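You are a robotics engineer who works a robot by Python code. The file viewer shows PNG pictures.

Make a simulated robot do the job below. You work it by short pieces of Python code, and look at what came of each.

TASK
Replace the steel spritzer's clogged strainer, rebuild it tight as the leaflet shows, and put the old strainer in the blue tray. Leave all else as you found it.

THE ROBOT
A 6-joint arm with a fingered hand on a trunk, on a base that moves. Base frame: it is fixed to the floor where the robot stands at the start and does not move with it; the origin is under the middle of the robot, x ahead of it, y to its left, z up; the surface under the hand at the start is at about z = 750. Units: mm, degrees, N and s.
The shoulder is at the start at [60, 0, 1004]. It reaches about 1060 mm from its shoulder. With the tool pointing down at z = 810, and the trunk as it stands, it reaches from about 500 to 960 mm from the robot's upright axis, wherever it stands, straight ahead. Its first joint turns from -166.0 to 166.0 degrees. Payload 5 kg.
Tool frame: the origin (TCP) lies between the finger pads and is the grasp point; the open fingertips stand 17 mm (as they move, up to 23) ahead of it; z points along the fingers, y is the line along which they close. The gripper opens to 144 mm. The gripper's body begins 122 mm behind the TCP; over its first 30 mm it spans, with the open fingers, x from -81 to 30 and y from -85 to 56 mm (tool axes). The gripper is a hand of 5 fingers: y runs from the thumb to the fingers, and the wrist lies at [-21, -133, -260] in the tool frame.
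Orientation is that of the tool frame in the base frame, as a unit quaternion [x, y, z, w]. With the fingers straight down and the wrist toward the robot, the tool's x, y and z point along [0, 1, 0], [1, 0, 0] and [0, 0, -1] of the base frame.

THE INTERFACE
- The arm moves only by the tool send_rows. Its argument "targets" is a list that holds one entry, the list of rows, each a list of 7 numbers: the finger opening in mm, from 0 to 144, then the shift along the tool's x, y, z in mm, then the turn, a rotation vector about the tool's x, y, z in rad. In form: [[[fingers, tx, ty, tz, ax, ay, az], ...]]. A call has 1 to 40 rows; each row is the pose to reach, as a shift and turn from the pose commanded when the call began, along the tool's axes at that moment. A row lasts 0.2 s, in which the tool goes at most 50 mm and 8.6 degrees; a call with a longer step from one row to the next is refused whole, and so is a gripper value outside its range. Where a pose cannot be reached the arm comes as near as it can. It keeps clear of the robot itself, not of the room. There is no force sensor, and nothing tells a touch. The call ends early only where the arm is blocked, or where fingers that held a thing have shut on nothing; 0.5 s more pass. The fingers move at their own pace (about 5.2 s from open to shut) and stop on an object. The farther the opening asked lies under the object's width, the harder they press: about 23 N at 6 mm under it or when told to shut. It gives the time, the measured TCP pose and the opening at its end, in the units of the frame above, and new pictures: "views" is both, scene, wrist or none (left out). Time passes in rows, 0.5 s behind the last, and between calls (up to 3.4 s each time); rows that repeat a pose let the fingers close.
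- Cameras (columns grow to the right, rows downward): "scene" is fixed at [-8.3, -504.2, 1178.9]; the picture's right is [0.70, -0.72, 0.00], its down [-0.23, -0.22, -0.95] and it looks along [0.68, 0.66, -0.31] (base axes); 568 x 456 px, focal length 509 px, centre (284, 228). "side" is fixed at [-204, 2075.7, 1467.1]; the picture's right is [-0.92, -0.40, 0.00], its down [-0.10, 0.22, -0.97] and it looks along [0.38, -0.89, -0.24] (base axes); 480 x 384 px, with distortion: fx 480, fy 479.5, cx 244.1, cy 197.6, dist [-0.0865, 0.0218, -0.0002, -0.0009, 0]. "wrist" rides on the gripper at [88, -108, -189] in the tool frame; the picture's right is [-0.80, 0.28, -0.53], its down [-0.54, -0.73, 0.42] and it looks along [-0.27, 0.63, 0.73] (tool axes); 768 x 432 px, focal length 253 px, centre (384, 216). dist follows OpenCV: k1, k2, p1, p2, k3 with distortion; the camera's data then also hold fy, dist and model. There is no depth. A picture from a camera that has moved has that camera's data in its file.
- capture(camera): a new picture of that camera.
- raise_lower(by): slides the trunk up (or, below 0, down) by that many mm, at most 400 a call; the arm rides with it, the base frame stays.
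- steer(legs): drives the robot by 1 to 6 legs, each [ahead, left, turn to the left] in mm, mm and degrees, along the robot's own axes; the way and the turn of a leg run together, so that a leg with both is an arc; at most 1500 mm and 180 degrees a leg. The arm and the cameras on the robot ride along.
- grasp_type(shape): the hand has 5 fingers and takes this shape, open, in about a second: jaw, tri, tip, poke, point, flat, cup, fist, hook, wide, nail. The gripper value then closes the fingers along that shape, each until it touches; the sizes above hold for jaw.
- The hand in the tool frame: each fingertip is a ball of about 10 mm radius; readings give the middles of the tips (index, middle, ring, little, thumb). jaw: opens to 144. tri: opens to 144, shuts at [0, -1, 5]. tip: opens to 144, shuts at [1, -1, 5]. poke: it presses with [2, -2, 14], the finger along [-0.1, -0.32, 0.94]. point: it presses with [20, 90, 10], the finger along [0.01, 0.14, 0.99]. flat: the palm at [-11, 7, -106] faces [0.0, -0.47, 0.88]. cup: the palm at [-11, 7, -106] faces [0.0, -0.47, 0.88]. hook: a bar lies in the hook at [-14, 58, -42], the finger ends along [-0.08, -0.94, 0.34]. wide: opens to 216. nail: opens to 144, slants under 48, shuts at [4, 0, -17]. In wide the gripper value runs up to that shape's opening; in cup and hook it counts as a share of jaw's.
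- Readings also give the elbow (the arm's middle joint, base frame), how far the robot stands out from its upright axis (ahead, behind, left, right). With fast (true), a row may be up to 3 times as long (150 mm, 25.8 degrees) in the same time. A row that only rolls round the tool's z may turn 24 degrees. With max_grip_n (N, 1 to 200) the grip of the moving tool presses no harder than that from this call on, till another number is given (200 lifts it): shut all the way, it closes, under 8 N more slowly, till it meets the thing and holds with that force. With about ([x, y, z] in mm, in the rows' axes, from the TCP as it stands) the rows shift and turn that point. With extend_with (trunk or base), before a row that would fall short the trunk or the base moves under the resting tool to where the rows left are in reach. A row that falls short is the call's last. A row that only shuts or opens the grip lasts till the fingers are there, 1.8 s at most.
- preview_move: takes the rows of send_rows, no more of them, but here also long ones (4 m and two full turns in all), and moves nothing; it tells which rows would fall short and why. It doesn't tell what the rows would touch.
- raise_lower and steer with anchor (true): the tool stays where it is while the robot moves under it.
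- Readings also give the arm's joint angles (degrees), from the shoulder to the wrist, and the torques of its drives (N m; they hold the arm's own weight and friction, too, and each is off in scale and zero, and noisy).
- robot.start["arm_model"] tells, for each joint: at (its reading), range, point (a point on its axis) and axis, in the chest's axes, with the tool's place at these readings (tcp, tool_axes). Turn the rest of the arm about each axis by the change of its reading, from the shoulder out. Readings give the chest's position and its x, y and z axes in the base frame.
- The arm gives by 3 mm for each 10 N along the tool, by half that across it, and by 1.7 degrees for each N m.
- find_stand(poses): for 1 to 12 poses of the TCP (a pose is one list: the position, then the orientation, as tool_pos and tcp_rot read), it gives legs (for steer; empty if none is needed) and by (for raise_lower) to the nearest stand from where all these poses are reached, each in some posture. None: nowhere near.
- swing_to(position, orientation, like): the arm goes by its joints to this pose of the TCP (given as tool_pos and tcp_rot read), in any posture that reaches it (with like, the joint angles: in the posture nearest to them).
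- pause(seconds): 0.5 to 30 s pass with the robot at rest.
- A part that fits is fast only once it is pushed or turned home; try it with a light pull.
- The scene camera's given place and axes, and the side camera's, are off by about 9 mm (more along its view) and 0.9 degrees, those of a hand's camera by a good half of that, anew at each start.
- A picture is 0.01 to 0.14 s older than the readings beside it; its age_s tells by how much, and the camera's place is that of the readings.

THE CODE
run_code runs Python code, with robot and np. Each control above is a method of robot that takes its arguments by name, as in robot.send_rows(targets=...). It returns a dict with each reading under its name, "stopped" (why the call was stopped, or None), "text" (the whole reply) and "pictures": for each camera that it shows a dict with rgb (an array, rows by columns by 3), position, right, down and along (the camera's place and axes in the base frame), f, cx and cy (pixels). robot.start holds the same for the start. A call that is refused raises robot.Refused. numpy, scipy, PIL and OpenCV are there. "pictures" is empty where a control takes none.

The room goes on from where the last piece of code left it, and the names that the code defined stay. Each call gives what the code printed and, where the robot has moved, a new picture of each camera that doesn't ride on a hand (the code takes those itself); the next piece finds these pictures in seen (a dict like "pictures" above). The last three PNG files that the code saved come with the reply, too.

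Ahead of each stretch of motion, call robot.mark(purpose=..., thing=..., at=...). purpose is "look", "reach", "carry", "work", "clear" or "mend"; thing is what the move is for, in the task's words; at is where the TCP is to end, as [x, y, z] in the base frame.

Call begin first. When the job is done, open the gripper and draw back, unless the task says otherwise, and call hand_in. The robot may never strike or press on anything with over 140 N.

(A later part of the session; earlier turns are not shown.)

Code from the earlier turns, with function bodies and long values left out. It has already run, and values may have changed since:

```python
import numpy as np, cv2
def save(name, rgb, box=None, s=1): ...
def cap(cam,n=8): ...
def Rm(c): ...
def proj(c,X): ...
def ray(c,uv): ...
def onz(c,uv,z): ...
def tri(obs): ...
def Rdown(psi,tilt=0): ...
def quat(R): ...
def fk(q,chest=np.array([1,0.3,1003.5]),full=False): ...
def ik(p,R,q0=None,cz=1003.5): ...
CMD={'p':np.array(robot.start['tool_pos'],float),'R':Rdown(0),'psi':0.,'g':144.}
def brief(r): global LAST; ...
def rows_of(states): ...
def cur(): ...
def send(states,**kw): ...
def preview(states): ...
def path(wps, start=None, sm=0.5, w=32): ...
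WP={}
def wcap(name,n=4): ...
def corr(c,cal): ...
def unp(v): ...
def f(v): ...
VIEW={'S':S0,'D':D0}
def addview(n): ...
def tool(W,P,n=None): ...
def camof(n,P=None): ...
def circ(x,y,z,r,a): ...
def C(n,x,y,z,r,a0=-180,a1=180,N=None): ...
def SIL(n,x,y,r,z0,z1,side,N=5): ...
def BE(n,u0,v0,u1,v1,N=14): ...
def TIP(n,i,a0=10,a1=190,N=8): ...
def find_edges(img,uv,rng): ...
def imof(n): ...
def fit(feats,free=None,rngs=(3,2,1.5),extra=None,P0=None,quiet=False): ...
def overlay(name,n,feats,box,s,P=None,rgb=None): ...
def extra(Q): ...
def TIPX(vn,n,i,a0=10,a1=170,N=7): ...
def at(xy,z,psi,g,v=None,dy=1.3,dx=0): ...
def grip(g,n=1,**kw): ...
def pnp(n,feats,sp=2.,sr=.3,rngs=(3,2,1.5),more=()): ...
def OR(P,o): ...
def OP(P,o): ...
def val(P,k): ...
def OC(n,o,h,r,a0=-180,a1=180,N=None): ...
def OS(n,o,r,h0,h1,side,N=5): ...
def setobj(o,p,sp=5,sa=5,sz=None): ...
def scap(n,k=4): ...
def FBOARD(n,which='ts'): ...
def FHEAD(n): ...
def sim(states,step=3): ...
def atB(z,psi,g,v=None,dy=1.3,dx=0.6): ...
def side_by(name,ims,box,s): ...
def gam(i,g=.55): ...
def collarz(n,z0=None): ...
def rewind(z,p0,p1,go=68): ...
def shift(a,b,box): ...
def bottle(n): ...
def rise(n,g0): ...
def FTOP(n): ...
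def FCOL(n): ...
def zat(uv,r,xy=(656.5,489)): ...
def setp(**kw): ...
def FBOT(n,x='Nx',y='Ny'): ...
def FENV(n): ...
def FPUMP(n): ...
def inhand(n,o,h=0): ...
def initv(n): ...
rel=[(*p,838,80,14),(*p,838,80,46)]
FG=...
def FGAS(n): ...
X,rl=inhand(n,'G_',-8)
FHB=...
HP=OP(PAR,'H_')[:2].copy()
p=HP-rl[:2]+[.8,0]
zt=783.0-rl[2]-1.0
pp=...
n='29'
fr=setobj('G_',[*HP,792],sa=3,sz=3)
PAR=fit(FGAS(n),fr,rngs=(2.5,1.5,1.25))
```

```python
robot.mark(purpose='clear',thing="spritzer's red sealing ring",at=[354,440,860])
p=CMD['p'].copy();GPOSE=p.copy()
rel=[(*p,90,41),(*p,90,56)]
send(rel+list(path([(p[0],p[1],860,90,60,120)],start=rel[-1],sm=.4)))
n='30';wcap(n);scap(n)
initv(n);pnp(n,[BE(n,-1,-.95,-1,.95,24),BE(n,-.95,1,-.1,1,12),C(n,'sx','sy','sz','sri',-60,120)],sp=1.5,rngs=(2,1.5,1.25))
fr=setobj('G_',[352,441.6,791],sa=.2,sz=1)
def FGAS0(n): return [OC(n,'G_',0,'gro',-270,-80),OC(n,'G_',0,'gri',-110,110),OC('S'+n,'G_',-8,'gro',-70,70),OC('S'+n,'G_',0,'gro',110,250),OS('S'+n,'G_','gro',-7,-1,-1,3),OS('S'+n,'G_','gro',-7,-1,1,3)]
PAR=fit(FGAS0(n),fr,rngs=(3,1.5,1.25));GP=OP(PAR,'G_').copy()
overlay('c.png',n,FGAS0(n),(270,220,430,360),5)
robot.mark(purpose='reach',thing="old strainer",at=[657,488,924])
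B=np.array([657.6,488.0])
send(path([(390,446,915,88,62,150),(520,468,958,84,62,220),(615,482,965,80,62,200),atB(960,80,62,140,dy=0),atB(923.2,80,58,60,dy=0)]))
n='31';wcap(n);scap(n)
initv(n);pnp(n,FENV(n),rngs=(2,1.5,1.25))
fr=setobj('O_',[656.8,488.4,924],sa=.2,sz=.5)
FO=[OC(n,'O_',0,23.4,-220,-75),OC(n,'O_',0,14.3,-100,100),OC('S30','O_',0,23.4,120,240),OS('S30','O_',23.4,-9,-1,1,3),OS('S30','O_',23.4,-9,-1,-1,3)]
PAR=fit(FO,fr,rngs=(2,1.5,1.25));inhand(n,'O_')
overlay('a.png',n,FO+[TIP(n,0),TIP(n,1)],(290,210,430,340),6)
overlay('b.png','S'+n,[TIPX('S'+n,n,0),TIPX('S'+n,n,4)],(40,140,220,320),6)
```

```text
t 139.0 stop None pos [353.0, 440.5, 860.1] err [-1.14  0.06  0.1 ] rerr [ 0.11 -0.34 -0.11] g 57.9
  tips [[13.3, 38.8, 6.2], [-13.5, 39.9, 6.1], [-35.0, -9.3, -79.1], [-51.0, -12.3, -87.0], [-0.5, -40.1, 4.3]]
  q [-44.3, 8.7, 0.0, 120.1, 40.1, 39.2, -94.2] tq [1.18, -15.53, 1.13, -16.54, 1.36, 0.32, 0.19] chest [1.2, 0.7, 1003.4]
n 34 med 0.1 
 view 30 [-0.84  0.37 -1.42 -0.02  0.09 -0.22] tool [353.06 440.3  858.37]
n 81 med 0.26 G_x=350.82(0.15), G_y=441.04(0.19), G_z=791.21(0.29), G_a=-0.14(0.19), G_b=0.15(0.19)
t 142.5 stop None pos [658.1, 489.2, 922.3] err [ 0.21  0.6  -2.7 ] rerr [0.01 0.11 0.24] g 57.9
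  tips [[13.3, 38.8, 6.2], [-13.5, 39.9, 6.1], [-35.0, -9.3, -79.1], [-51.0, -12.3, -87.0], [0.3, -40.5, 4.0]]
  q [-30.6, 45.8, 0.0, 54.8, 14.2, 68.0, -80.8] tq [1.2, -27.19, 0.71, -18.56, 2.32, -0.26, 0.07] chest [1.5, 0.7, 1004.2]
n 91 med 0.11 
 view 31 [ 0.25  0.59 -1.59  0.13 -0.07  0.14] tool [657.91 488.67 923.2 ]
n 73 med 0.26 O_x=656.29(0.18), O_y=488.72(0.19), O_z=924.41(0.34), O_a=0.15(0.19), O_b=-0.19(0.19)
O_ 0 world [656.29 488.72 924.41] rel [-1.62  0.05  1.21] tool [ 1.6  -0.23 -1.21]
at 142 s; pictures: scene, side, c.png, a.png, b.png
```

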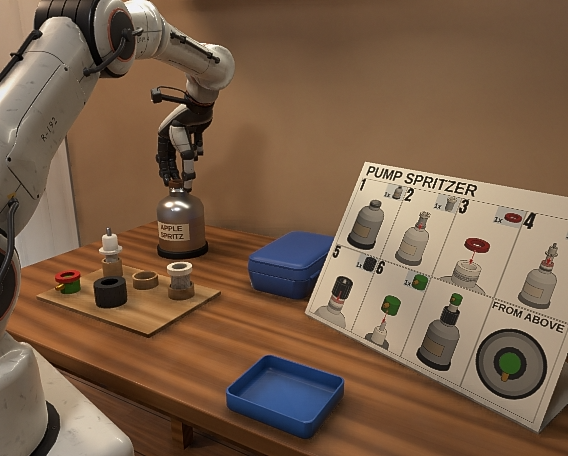

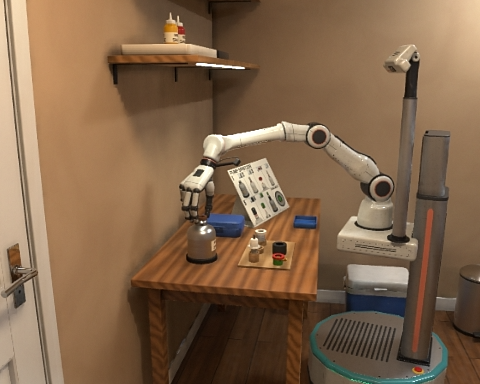

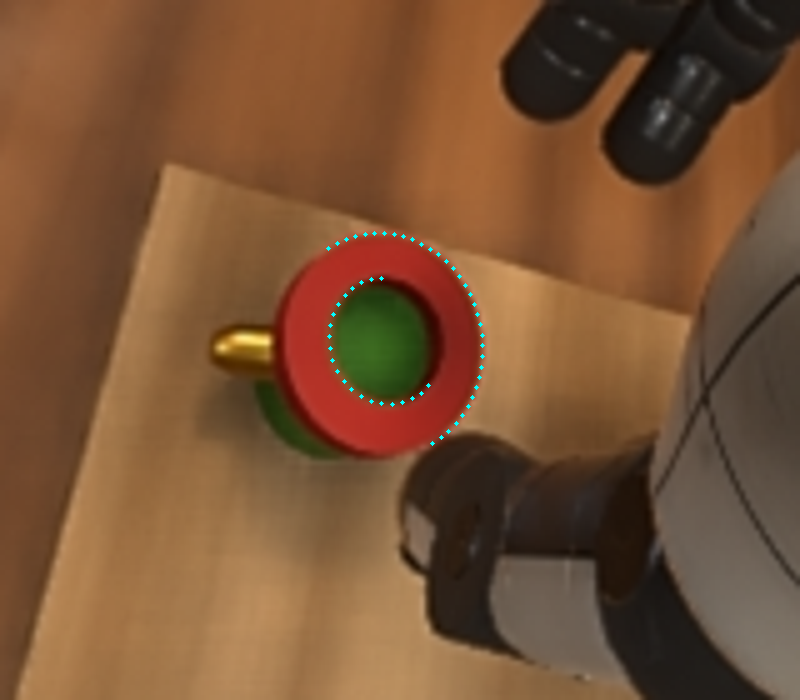

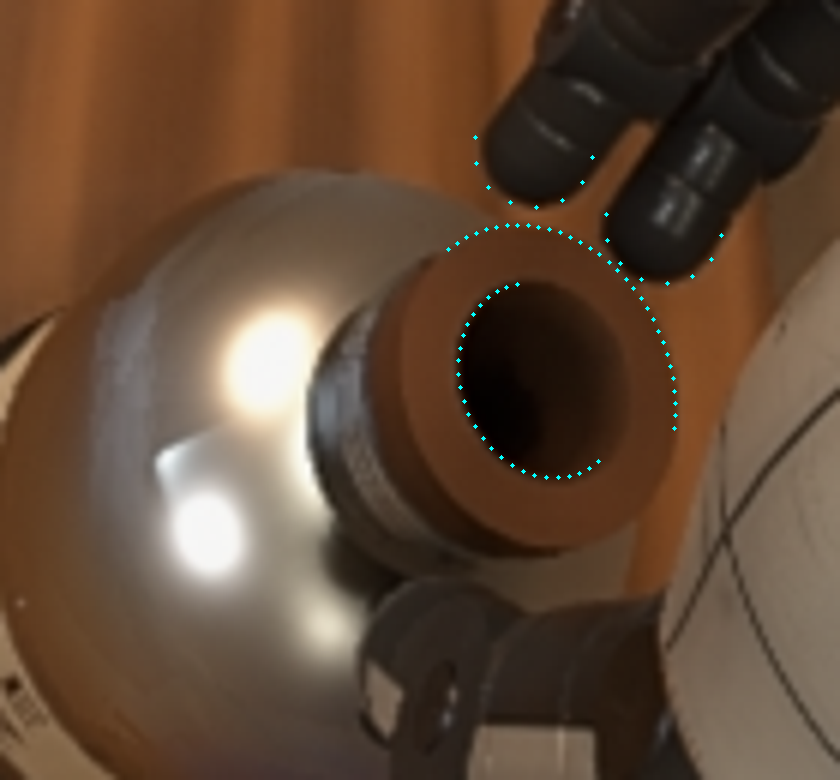

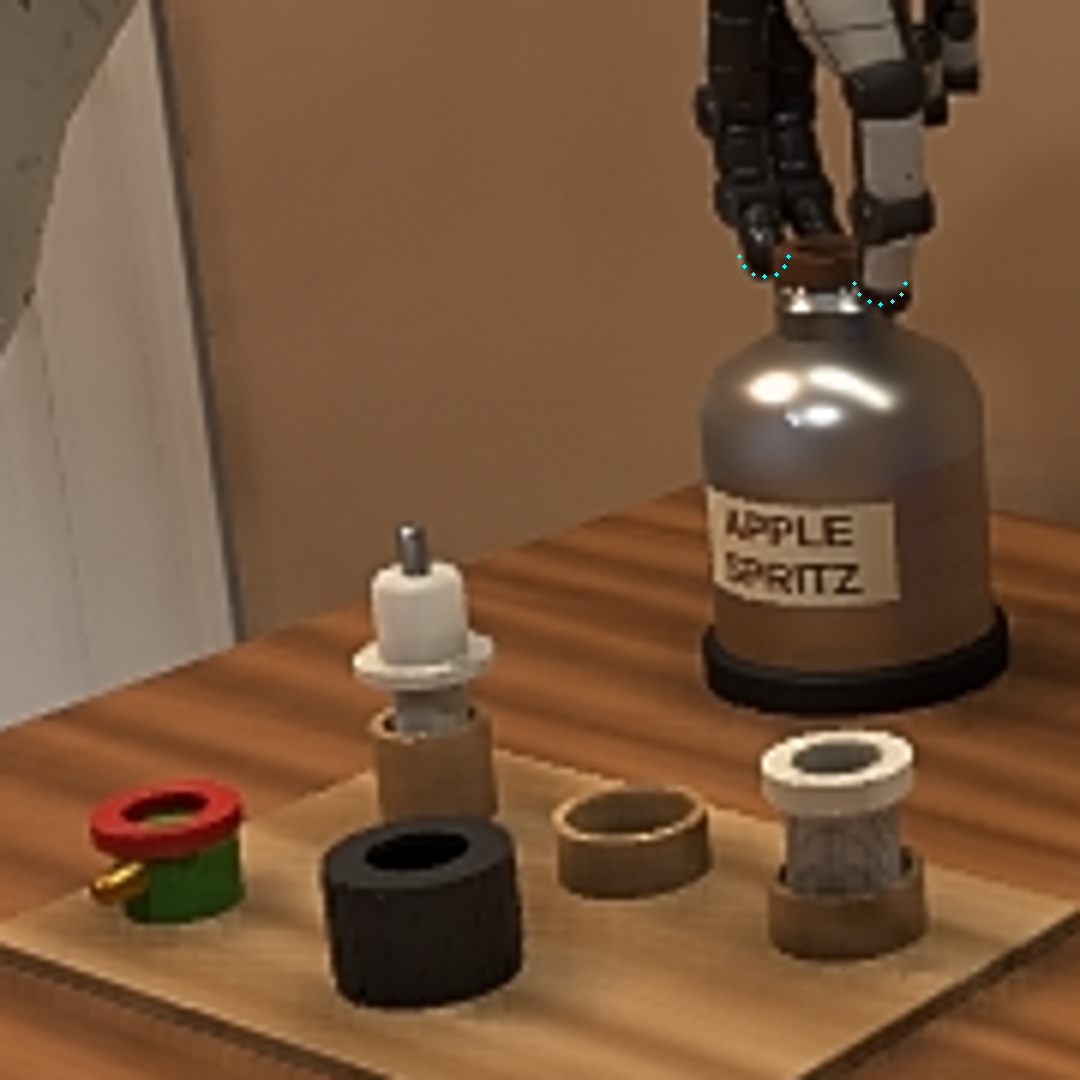

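```python
c=camof('S');d=camof('D')
print(tri([(c,(215+95/8,340+408/8)),(d,(225+1098/12,205+222/12)),(camof('0'),(333,409))]))
cs=[onz(c,(215+u/8,340+v/8),777) for u,v in [(95,408),(432,118),(1028,310),(735,660)]];print(np.array(cs));TR=np.mean(cs,0)[:2];print(TR)
robot.mark(purpose='carry',thing="old strainer",at=[float(TR[0]),float(TR[1]),815])
p=CMD['p']+[-.8,0,2.3]
pp=[(*p,80,55),(*p,80,30),(*p,80,30),(*p,80,30)]
pp+=list(path([(*(p+[0,0,7]),80,30,16),(*(p+[0,0,72]),80,30,55)],start=pp[-1],sm=.4))
send(pp,max_grip_n=9)
n='32';wcap(n);scap(n);bottle(n)
save('a.png',WP[n]['rgb'],(270,210,430,360),6)
save('b.png',VIEW['S'+n]['rgb'],(145,120,215,210),10)
```

```text
(array([412.66, -26.38, 734.91]), array([ 23.96,  -7.47, -18.18,   8.65, -17.35,  14.37]))
[[ 338.98  -61.6   777.  ]
 [ 439.37  -38.29  777.  ]
 [ 467.78 -155.2   777.  ]
 [ 365.72 -178.81  777.  ]]
[ 402.97 -108.47]
t 146.5 stop None pos [657.8, 489.5, 999.1] err [ 0.71  0.9  -0.2 ] rerr [ 0.11 -0.01  0.24] g 38.0
  tips [[11.9, 27.5, 6.1], [-12.9, 27.8, 6.5], [-35.2, -6.4, -93.2], [-52.5, -8.4, -99.7], [-0.2, -31.3, 3.2]]
  q [-30.6, 45.7, 0.0, 44.2, 7.5, 79.1, -78.3] tq [1.27, -26.6, 0.19, -18.69, 2.18, -0.22, 0.13] chest [1.5, 0.7, 1004.2]
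32 label [1.99 0.08] foot [ 1.35 -0.01] side foot [-0.22 -0.29]
at 147 s; pictures: scene, side, a.png, b.png
```

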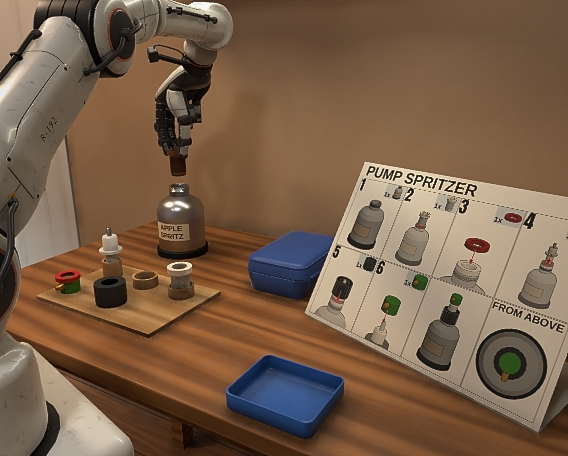

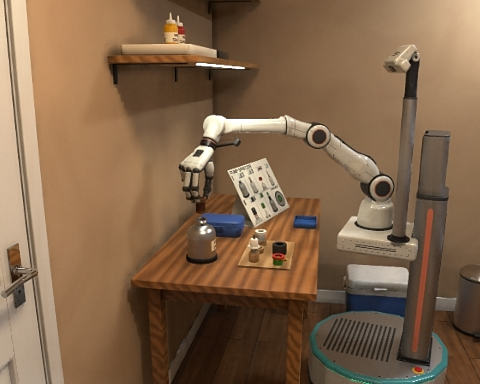

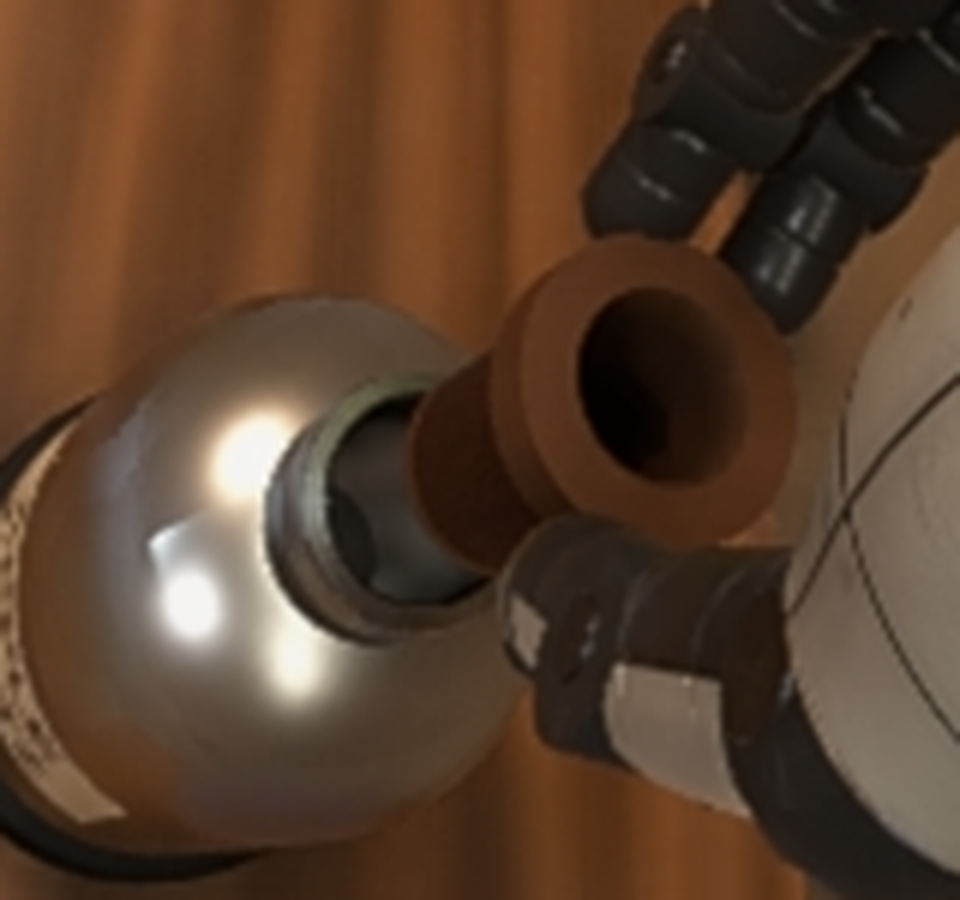

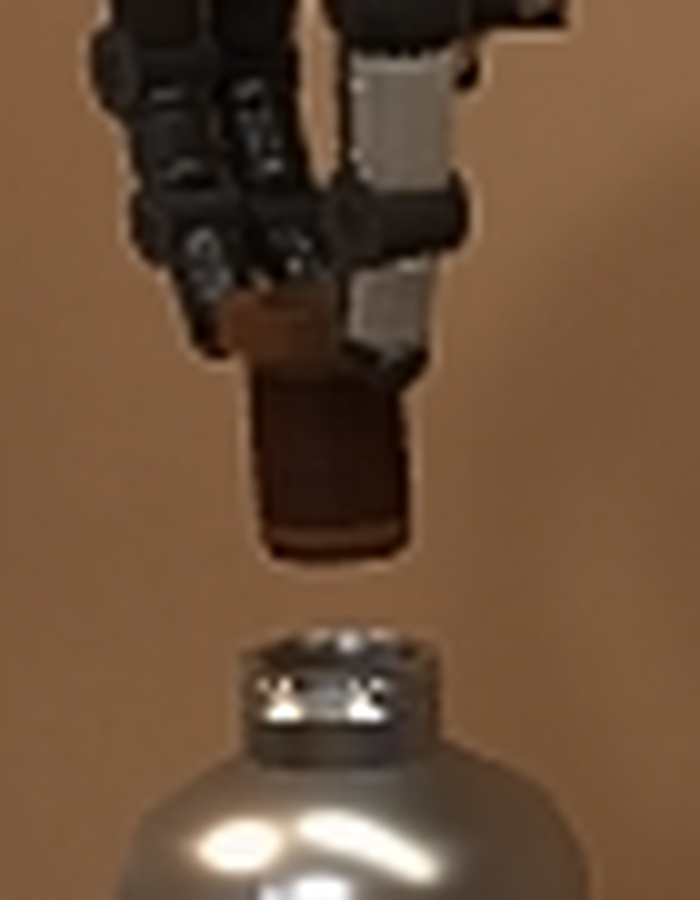

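```python
n='32';initv(n);pnp(n,FENV(n),rngs=(2,1.5,1.25))
fr=setobj('O_',[656.3,488.7,997],sa=3,sz=3)+setp(ol=(-60,2),obr=(18,1))
def FSTR(n,o='O_'): return [OC(n,o,0,23.5,-230,-75),OC(n,o,0,14.3,-100,100),OC(n,o,'ol','obr',-70,50),OS(n,o,'obr',-55,-35,-1),OS('S'+n,o,'obr',-55,-18,-1,8),OS('S'+n,o,'obr',-55,-25,1,8),OC('S'+n,o,'ol','obr',-50,50),OS('D'+n,o,'obr',-55,-30,-1),OS('D'+n,o,'obr',-55,-30,1)]
PAR=fit(FSTR(n),fr,rngs=(2,1.5,1.25));X,rl=inhand(n,'O_',-61)
fr=setobj('M_',[656.8,488.6,914.5],sa=.1,sz=.5)+setp(mri=(19.5,1))
FM=[OC(n,'M_',0,'mri',-90,110)]+[OS('S'+n,'M_',23.4,-18,-2,sd,6) for sd in(1,-1)]
PAR=fit(FM,fr,rngs=(2,1.5,1.25))
overlay('a.png',n,FSTR(n)+FM,(290,230,420,340),7)
TRp=np.array([408,-108.])-rl[:2]
pp=path([(610,420,1000,76,30,160),(520,200,965,60,30,235),(430,-60,915,44,30,235),(*TRp,885,42,30,180),(*TRp,850,42,30,110),(*TRp,826,42,30,70)])
sim(pp);preview(pp)
```

```text
n 94 med 0.08 
 view 32 [ 0.23  0.61  0.81  0.24 -0.18  0.11] tool [657.09 488.7  999.9 ]
n 107 med 0.15 O_x=656.88(0.19), O_y=488.75(0.18), O_z=998.68(0.35), O_a=1.45(0.22), O_b=-1.72(0.25), ol=-58.57(0.42), obr=17.69(0.15)
O_ -61 world [658.71 490.29 937.73] rel [  1.62   1.59 -62.18] tool [-1.18  1.56 62.19]
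n 40 med 0.11 M_x=656.14(0.24), M_y=488.61(0.24), M_z=914.50(0.49), M_a=-0.00(0.10), M_b=-0.00(0.10), mri=19.83(0.15)
0 [653. 483. 999.  80.  30.] [-31.  44.   0.  48.   8.  77. -78.] 0.0 3.4
3 [609. 413. 998.  75.  30.] [-28.  27.   0.  75.  15.  66. -79.] 0.0 9.8
6 [559. 295. 980.  67.  30.] [-19.   9.   0. 101.  21.  57. -82.] 0.0 7.9
9 [510. 170. 959.  58.  30.] [ -7.  -4.   0. 120.  25.  55. -90.] 0.0 5.3
12 [466.  44. 935.  50.  30.] [  12.  -12.    0.  131.   27.   60. -103.] 0.0 6.8
15 [424. -72. 906.  44.  30.] [  33.  -11.    0.  135.   27.   66. -120.] 0.0 6.3
18 [ 406. -110.  852.   42.   30.] [  39.   -5.    0.  137.   32.   62. -130.] 0.0 2.3
21 [ 406. -110.  826.   42.   30.] [  39.   -2.    0.  139.   36.   58. -133.] 0.0 0.4
rows 22 max joint step 9.881931652603477
every row is in reach
fingertips at the last pose, as now bent (base frame): [[419.0, -81.0, 820.0], [436.0, -100.0, 820.0], [426.0, -140.0, 919.0], [436.0, -154.0, 926.0], [383.0, -130.0, 822.0]]
at 147 s; pictures: scene, side, a.png
```

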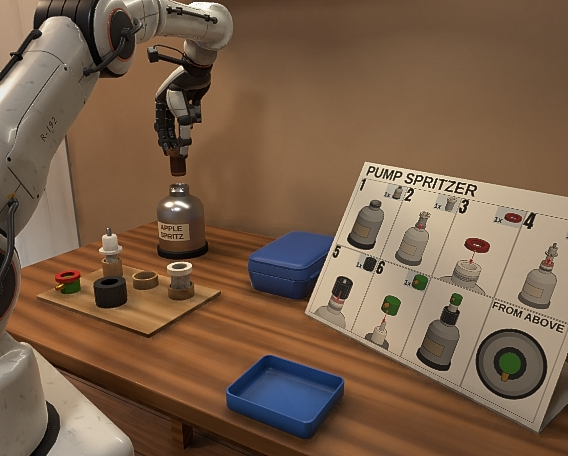

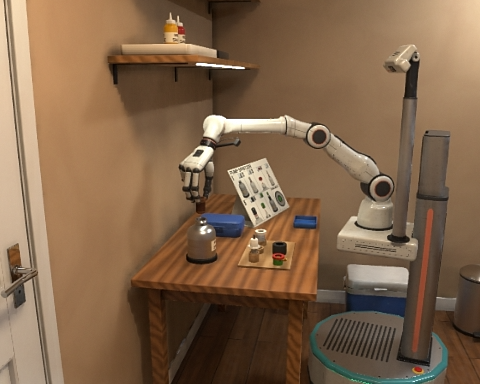

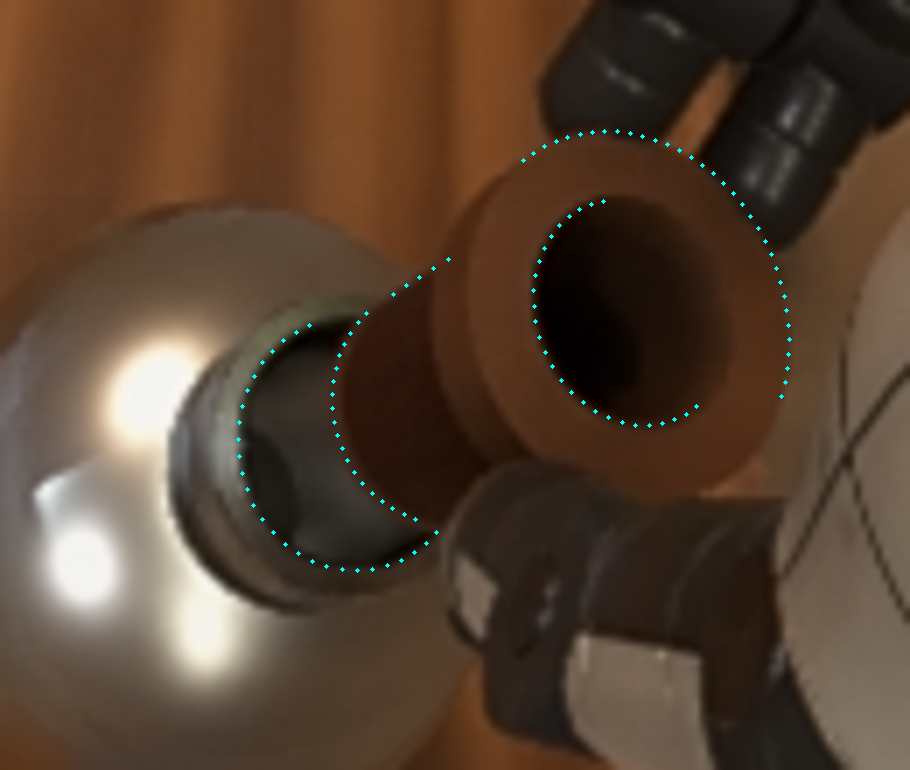

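```python
robot.mark(purpose='carry',thing="old strainer",at=[406,-110,814])
send(path([(610,420,1000,76,30,160),(520,200,965,60,30,235),(430,-60,915,44,30,235),(*TRp,885,42,30,180),(*TRp,850,42,30,110),(*TRp,822,42,30,70),(*TRp,813,42,30,20)]))
n='33';wcap(n);scap(n)
save('a.png',WP[n]['rgb'],(250,190,450,380),5)
save('b.png',VIEW['S'+n]['rgb'],(205,290,365,450),6)
initv(n)
fr=setobj('O_',tool(WP[n],PAR,n)[0]+[0,0,-1.3],sa=3,sz=3)
PAR=fit(FSTR(n)[:-2],fr,rngs=(3,1.5,1.25));X,rl=inhand(n,'O_',-61)
```

```text
t 151.6 stop None pos [407.2, -109.1, 813.1] err [0.82 0.49 0.1 ] rerr [0.15 0.06 0.2 ] g 37.7
  tips [[12.1, 28.0, 5.8], [-12.9, 27.8, 6.5], [-35.2, -6.4, -93.2], [-52.5, -8.4, -99.7], [-1.0, -31.8, 3.8]]
  q [39.4, 0.1, 0.0, 138.8, 37.2, 57.0, -135.2] tq [0.59, -11.45, 0.9, -11.43, 1.49, 1.06, -0.01] chest [0.4, -0.1, 1003.1]
n 106 med 0.21 O_x=406.19(0.25), O_y=-109.91(0.08), O_z=813.16(0.35), O_a=-0.14(0.17), O_b=-1.86(0.16)
O_ -61 world [ 408.17 -110.06  752.19] rel [  1.4   -0.25 -60.99] tool [-1.12  0.88 60.99]
at 152 s; pictures: scene, side, a.png, b.png
```

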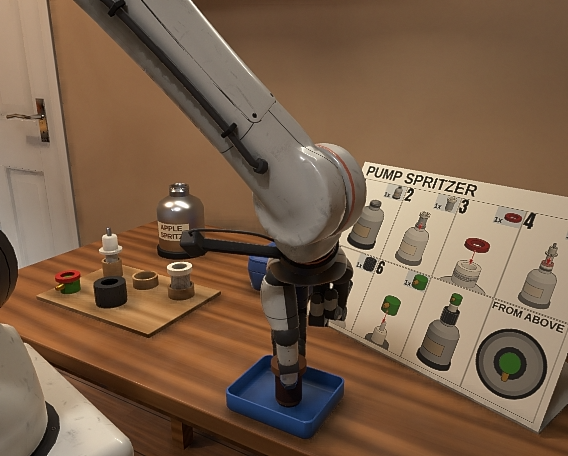

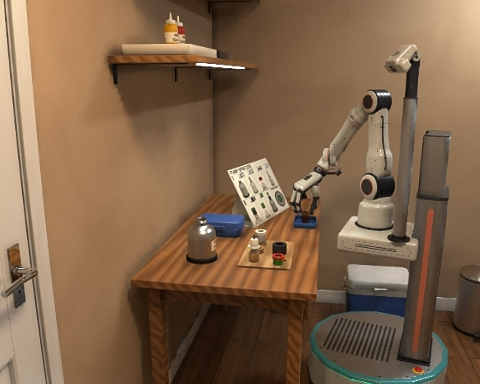

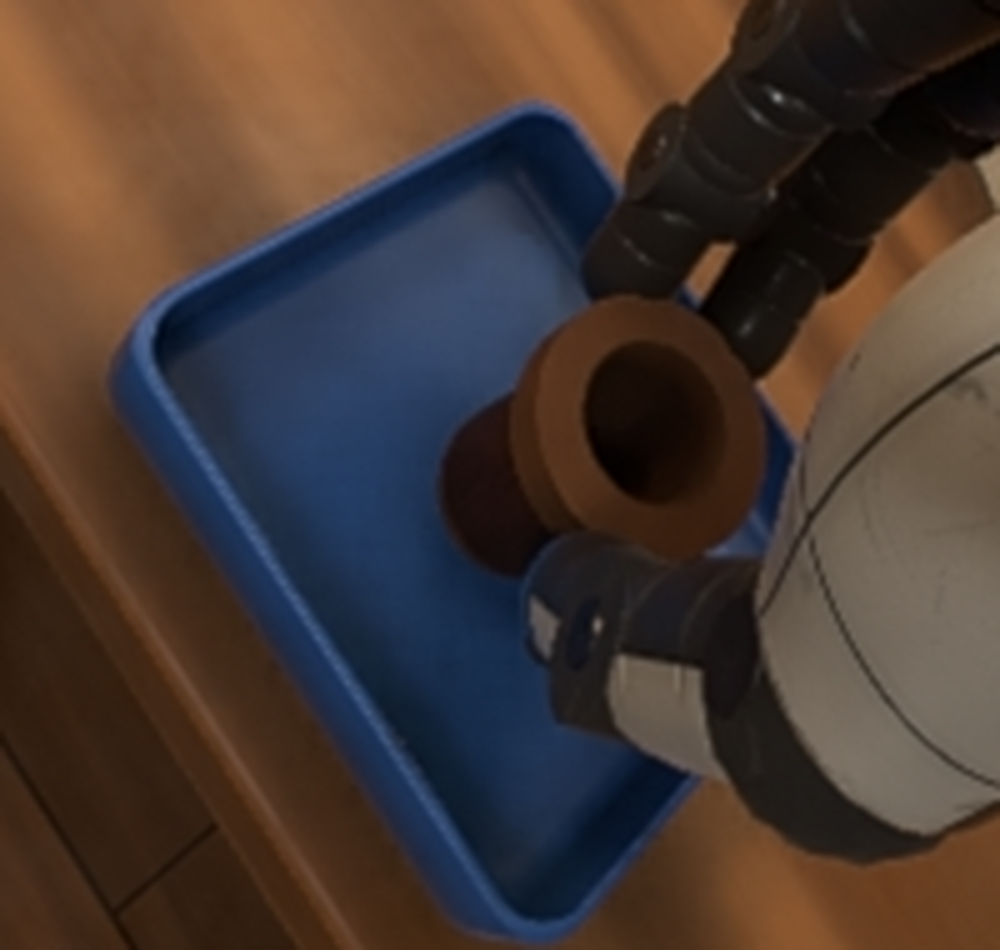

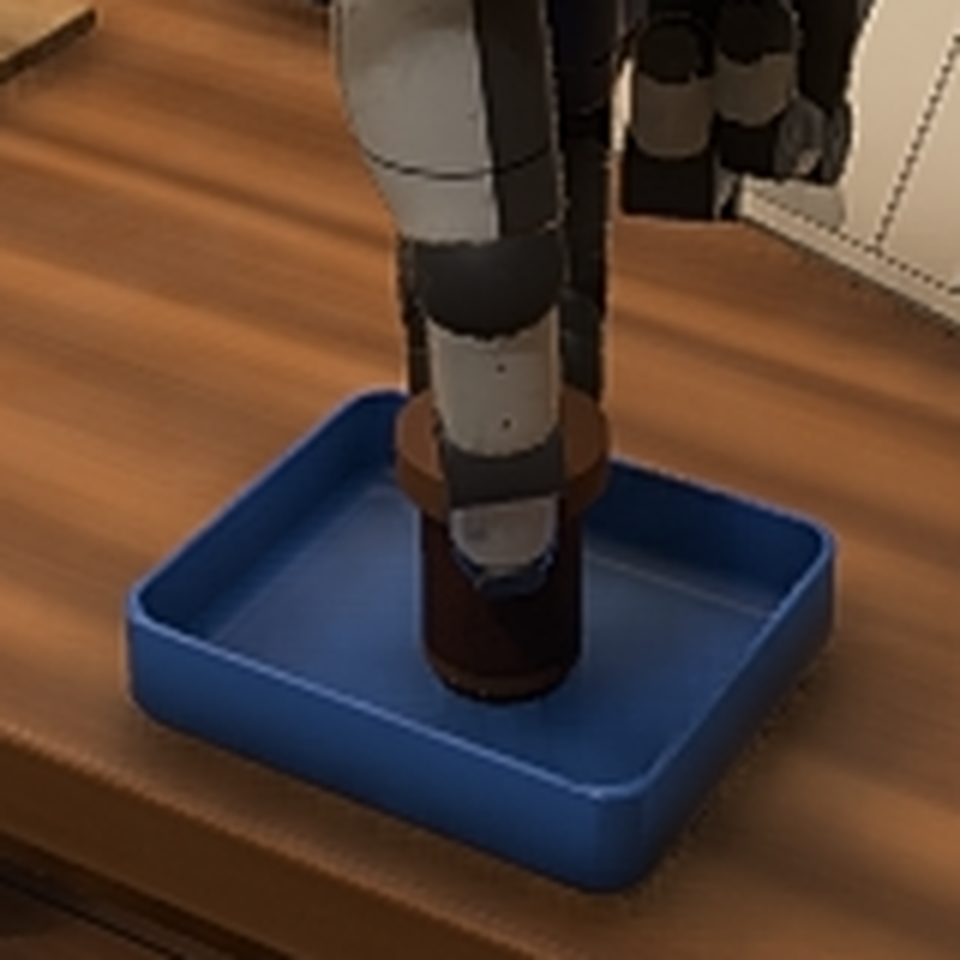

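```python
robot.mark(purpose='clear',thing="old strainer",at=[406,-110,855])
p=CMD['p']+[0,0,-1]
rel=[(*p,42,30),(*p,42,41),(*p,42,56)]
send(rel+list(path([(p[0],p[1],855,42,60,110)],start=rel[-1],sm=.4)))
NP=np.array([PAR['nx'],PAR['ny']])
robot.mark(purpose='reach',thing="new strainer",at=[494,263,819.5])
q=NP+[1.2,-.6]
send(path([(425,-60,880,48,60,180),(485,225,880,77,60,235),(*q,862,80,60,140),(*q,819,80,58,65)]))
n='34';wcap(n);scap(n)
initv(n)
F34=[C(n,'nx','ny','nz','nri'),C(n,'nx','ny','nz','nro',-230,-75),C(n,'sx','sy','sz','sri'),BE(n,-1,-.95,-1,-.2),BE(n,-.95,-1,0,-1)]
pnp(n,F34,rngs=(2,1.5,1.25));pt,R=tool(WP[n],PAR,n);print(np.r_[NP,PAR['nz']]-pt,R.T@(np.r_[NP,PAR['nz']]-pt))
overlay('a.png',n,F34,(150,130,450,432),3)
```

```text
t 155.0 stop None pos [407.7, -107.7, 856.0] err [1.32 1.89 1.  ] rerr [0.15 0.06 0.2 ] g 57.0
  tips [[12.7, 39.3, 6.2], [-11.8, 39.7, 6.4], [-35.5, -10.0, -78.5], [-50.7, -12.0, -87.9], [-0.2, -41.5, 3.6]]
  q [39.1, -5.5, 0.0, 137.1, 31.1, 62.4, -129.5] tq [0.64, -10.71, 1.22, -14.15, 2.06, 1.3, -0.1] chest [0.5, -0.0, 1003.0]
t 159.3 stop None pos [494.8, 262.6, 819.0] err [0.22 0.45 0.  ] rerr [-0.11  0.01 -0.21] g 56.9
  tips [[12.7, 39.3, 6.2], [-11.7, 39.4, 6.4], [-35.5, -10.0, -78.5], [-50.7, -12.0, -87.9], [-0.2, -41.5, 3.6]]
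  q [-16.4, 14.4, 0.0, 119.4, 41.4, 48.4, -116.6] tq [1.81, -17.2, 1.07, -14.06, 1.84, 0.98, 0.1] chest [1.8, 0.4, 1002.1]
n 131 med 0.17 
 view 34 [-0.57  0.5  -0.76 -0.04  0.12 -0.19] tool [493.78 262.13 818.03]
[-0.4   0.61  0.11] [ 0.5   0.53 -0.11]
at 159 s; pictures: scene, side, a.png
```

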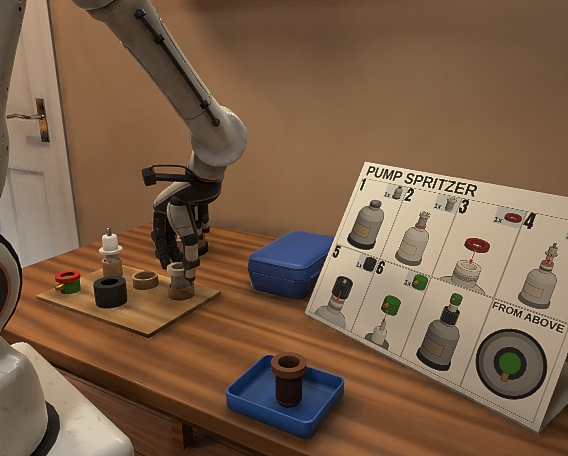

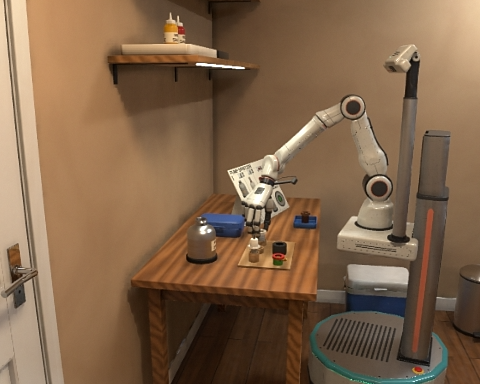

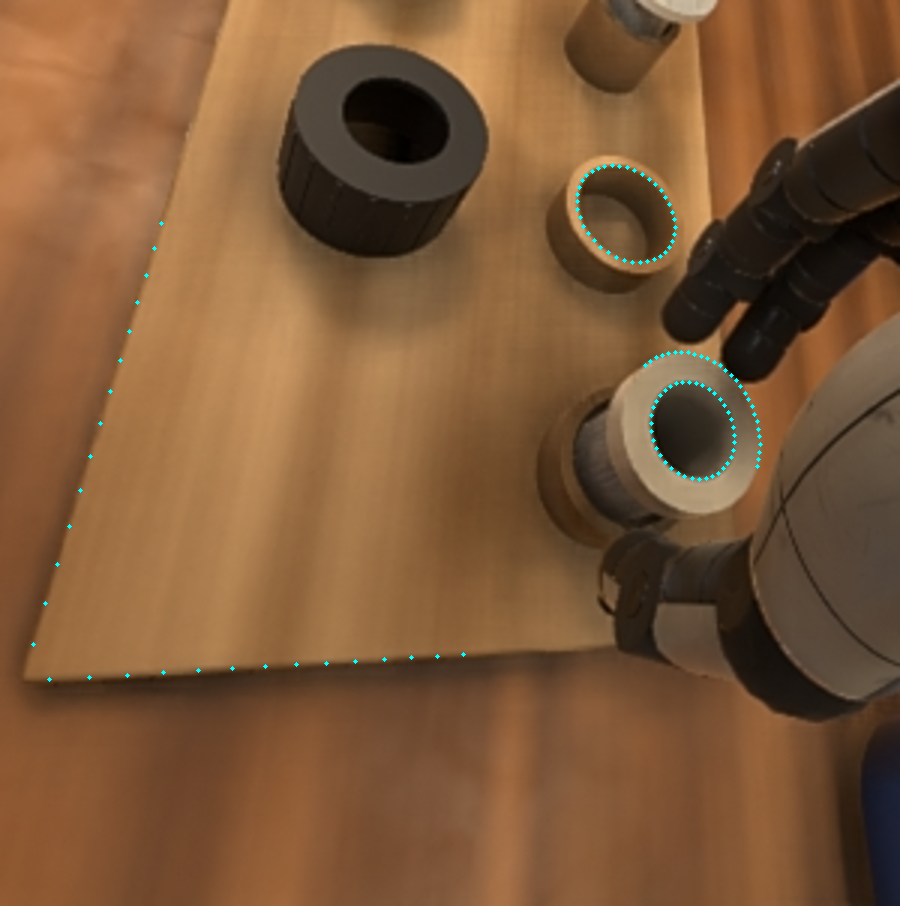

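```python
robot.mark(purpose='carry',thing="new strainer",at=[656.6,488.6,925.5])
p=CMD['p']+[0,0.4,1.1]
pp=[(*p,80,55),(*p,80,30),(*p,80,30),(*p,80,30)]
NK=np.array([656.5,488.6])
pp+=list(path([(*(p+[0,0,6]),80,30,20),(*(p+[0,0,50]),80,30,80),(530,320,965,80,30,200),(625,450,1008,80,30,210),(*NK,1005,80,30,120),(*NK,985,80,30,50)],start=pp[-1]))
send(pp,max_grip_n=9)
n='35';wcap(n);scap(n);initv(n);pnp(n,FENV(n),rngs=(2,1.5,1.25))
fr=setobj('O_',tool(WP[n],PAR,n)[0]+[0,0,-1.3],sa=3,sz=3)
PAR=fit(FSTR(n),fr,rngs=(2.5,1.5,1.25));inhand(n,'O_',0);X,rl=inhand(n,'O_',-60)
FM=[OC(n,'M_',0,'mri',-90,90)]
overlay('a.png',n,FSTR(n)+FM,(290,230,420,340),8)
overlay('b.png','S'+n,FSTR(n),(145,130,215,210),11)
```

```text
t 164.5 stop None pos [656.0, 488.7, 985.3] err [-0.5  0.1  0.3] rerr [-0.11  0.01 -0.21] g 40.5
  tips [[12.1, 29.8, 6.1], [-11.8, 29.2, 5.5], [-35.8, -6.9, -92.2], [-51.8, -7.8, -100.2], [0.4, -30.8, 3.7]]
  q [-30.7, 44.9, 0.0, 47.7, 8.8, 76.2, -78.2] tq [0.66, -26.84, 0.67, -18.69, 2.28, -0.31, 0.13] chest [1.7, 1.5, 1003.2]
n 96 med 0.08 
 view 35 [-0.72 -0.31  0.13  0.12 -0.15 -0.23] tool [655.54 487.78 984.92]
n 113 med 0.16 O_x=655.01(0.20), O_y=488.19(0.19), O_z=984.50(0.37), O_a=0.44(0.17), O_b=0.14(0.16)
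O_ 0 world [655.01 488.19 984.5 ] rel [-0.54  0.41 -0.41] tool [0.6  0.31 0.41]
O_ -60 world [654.86 488.65 924.51] rel [ -0.69   0.87 -60.41] tool [ 0.96  0.59 60.41]
at 164 s; pictures: scene, side, a.png, b.png
```

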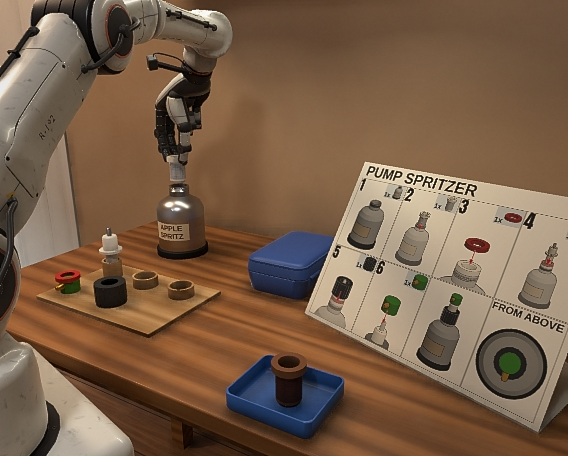

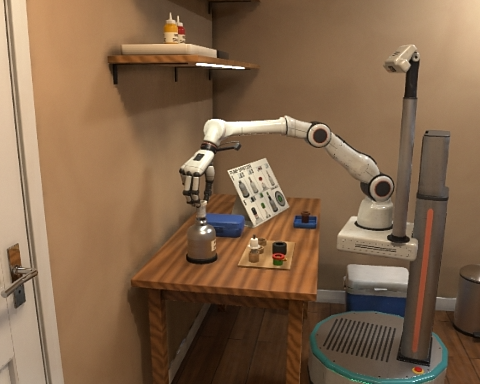

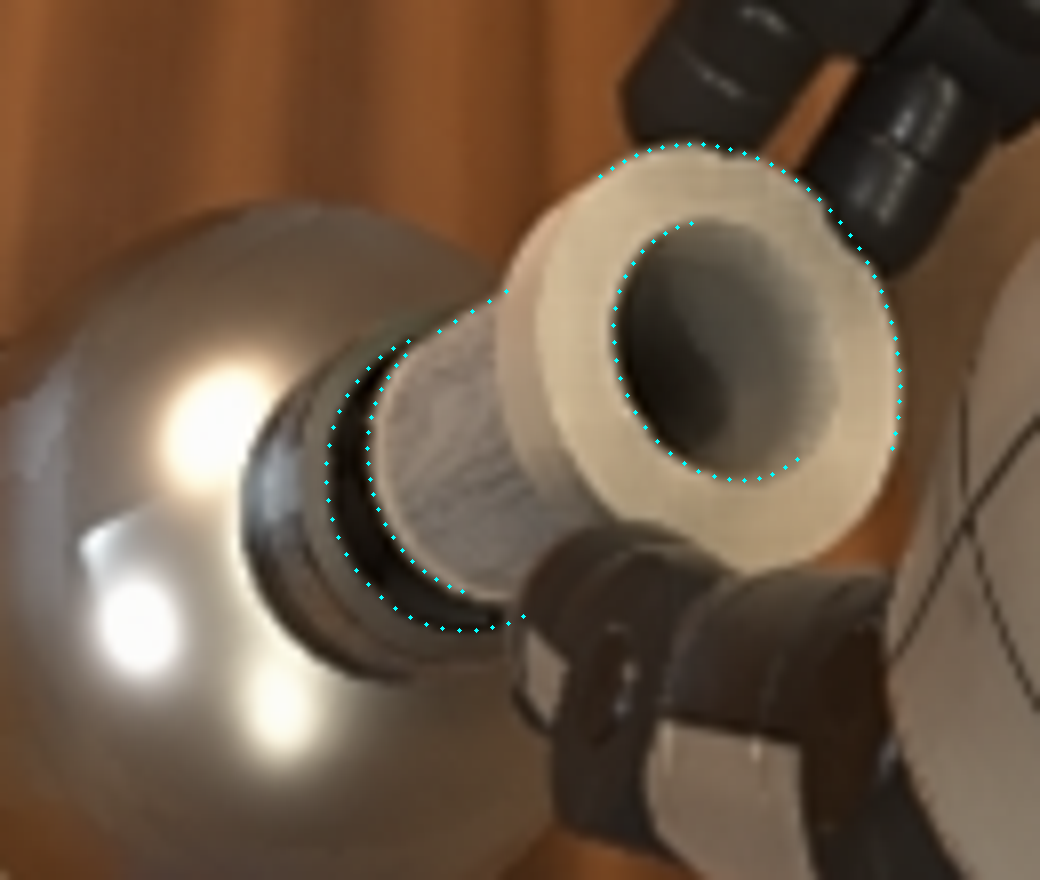

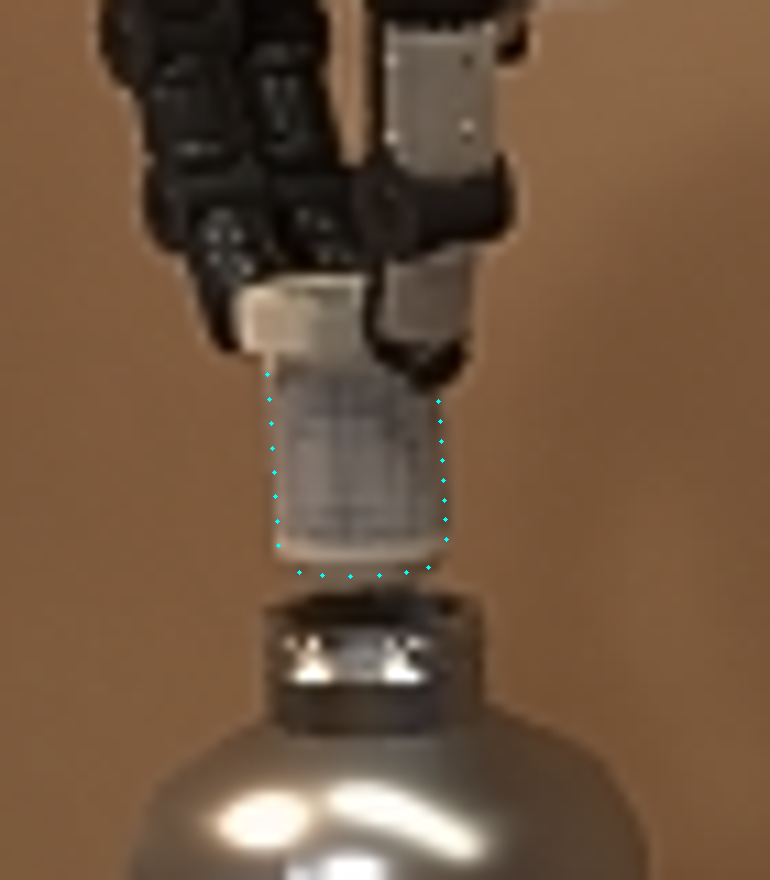

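```python
p=CMD['p'][:2]+[1.3,0.1]
send(path([(*p,978,80,30,25),(*p,968,80,30,25),(*p,932,80,30,55),(*p,924.3,80,30,18)],sm=.4))
n='36';wcap(n);scap(n);initv(n);pnp(n,FENV(n),rngs=(2,1.5,1.25));bottle(n)
fr=setobj('O_',tool(WP[n],PAR,n)[0]+[0,0,-.5],sa=1,sz=3)
def FSTOP(n): return [OC(n,'O_',0,23.5,-230,-75),OC(n,'O_',0,14.3,-100,100),OC(n,'O_',-10,23.5,-60,20),OC('S'+n,'O_',-10,23.5,-70,10),OS('S'+n,'O_',23.7,-9,-1,-1,4),OC('S'+n,'O_',0,23.5,180,250)]
PAR=fit(FSTOP(n),fr,rngs=(2.5,1.5,1.25));inhand(n,'O_',0)
overlay('a.png',n,FSTOP(n),(290,220,420,340),6)
overlay('b.png','S'+n,FSTOP(n),(145,140,215,220),9)
```

```text
t 166.8 stop None pos [657.3, 489.8, 925.3] err [-0.5  1.1  1. ] rerr [-0.11  0.01 -0.21] g 40.0
  tips [[12.7, 28.9, 5.5], [-12.3, 28.1, 5.0], [-34.3, -6.5, -93.7], [-51.8, -7.8, -100.2], [1.1, -31.4, 4.2]]
  q [-30.8, 45.8, 0.0, 54.5, 13.8, 68.0, -80.0] tq [2.2, -24.87, 0.52, -17.49, 1.89, -1.07, -0.11] chest [1.3, 1.1, 1003.3]
n 90 med 0.07 
 view 36 [-0.28  1.88  1.73  0.04 -0.12 -0.17] tool [657.29 490.07 925.82]
36 label [1.92 0.07] foot [ 1.33 -0.03] side foot [-0.22 -0.3 ]
n 94 med 0.12 O_x=656.08(0.18), O_y=489.16(0.17), O_z=925.73(0.36), O_a=0.06(0.48), O_b=-1.14(0.39)
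O_ 0 world [656.08 489.16 925.73] rel [-1.21 -0.91 -0.09] tool [ 1.03 -1.11  0.09]
at 167 s; pictures: scene, side, a.png, b.png
```

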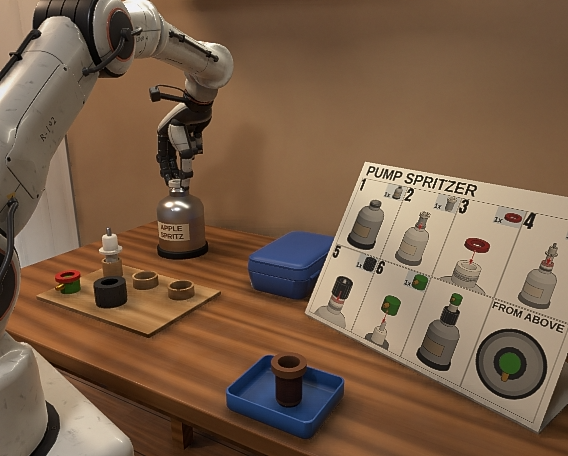

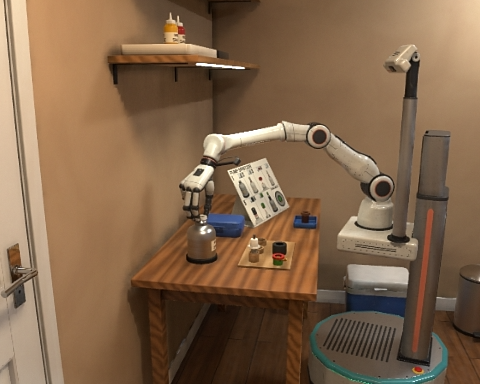

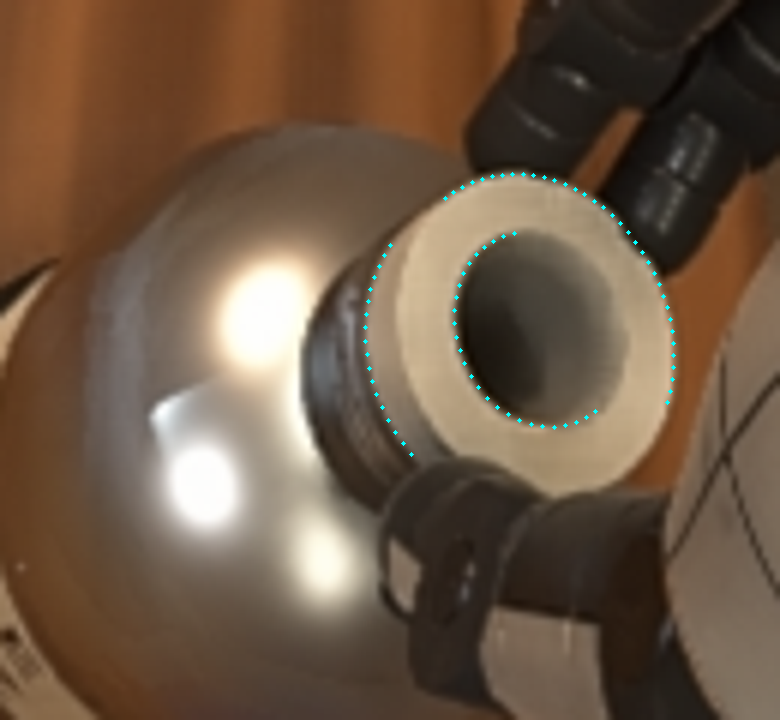

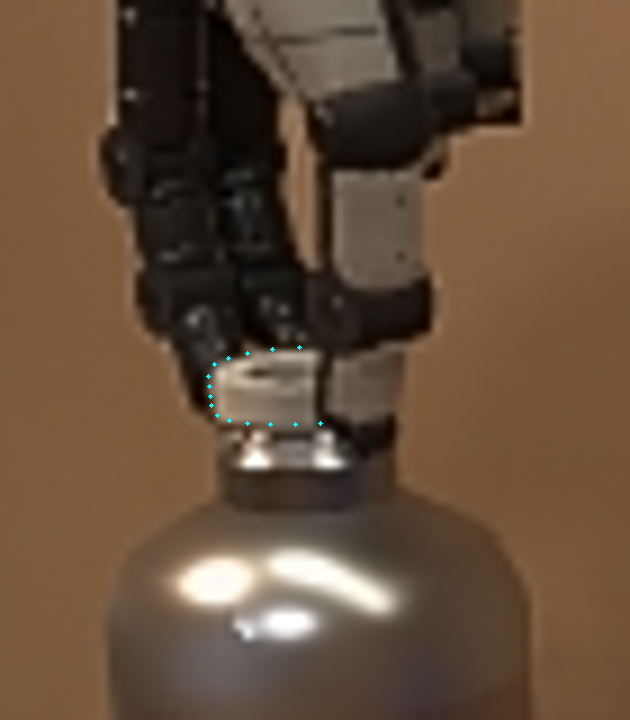

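```python
robot.mark(purpose='clear',thing="new strainer",at=[657.8,488.7,960])
p=CMD['p']+[0,-.5,-.5]
rel=[(*p,80,30),(*p,80,42),(*p,80,56)]
send(rel+list(path([(p[0],p[1],960,80,60,100)],start=rel[-1],sm=.4)))
n='37';wcap(n);scap(n);initv(n);pnp(n,FENV(n),rngs=(2,1.5,1.25));bottle(n)
fr=setobj('O_',[656.4,488.7,925],sa=1,sz=3)
F=FSTOP(n)+[OS('S'+n,'O_',23.7,-9,-1,1,4),OC('S'+n,'O_',-10,23.5,10,70),OC(n,'O_',0,23.5,80,130)]
PAR=fit(F,fr,rngs=(2.5,1.5,1.25));inhand(n,'O_',0);SP=OP(PAR,'O_').copy()
overlay('a.png',n,F,(290,220,420,340),6)
side_by('b.png',[VIEW['S30']['rgb'],VIEW['S37']['rgb']],(155,160,205,210),14)
```

```text
t 169.2 stop None pos [660.2, 489.7, 958.3] err [ 2.4  1.5 -1.7] rerr [-0.11  0.01 -0.21] g 59.6
  tips [[11.6, 39.7, 5.5], [-11.8, 39.3, 5.7], [-35.7, -10.5, -79.3], [-51.1, -12.5, -87.5], [0.3, -41.5, 4.4]]
  q [-30.6, 45.5, 0.0, 50.4, 10.9, 72.7, -79.0] tq [1.02, -26.57, 0.36, -18.72, 2.34, -0.28, -0.03] chest [1.8, 1.4, 1003.2]
n 96 med 0.09 
 view 37 [ 1.19 -0.18 -0.79  0.23 -0.34 -0.26] tool [658.76 487.51 959.  ]
37 label [1.98 0.09] foot [ 1.36 -0.05] side foot [-0.21 -0.28]
n 102 med 0.16 O_x=655.52(0.15), O_y=487.74(0.14), O_z=926.17(0.31), O_a=0.39(0.48), O_b=-1.60(0.46)
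O_ 0 world [655.52 487.74 926.17] rel [ -3.23   0.23 -32.83] tool [ 3.39 -0.51 32.81]
at 169 s; pictures: scene, side, a.png, b.png
```

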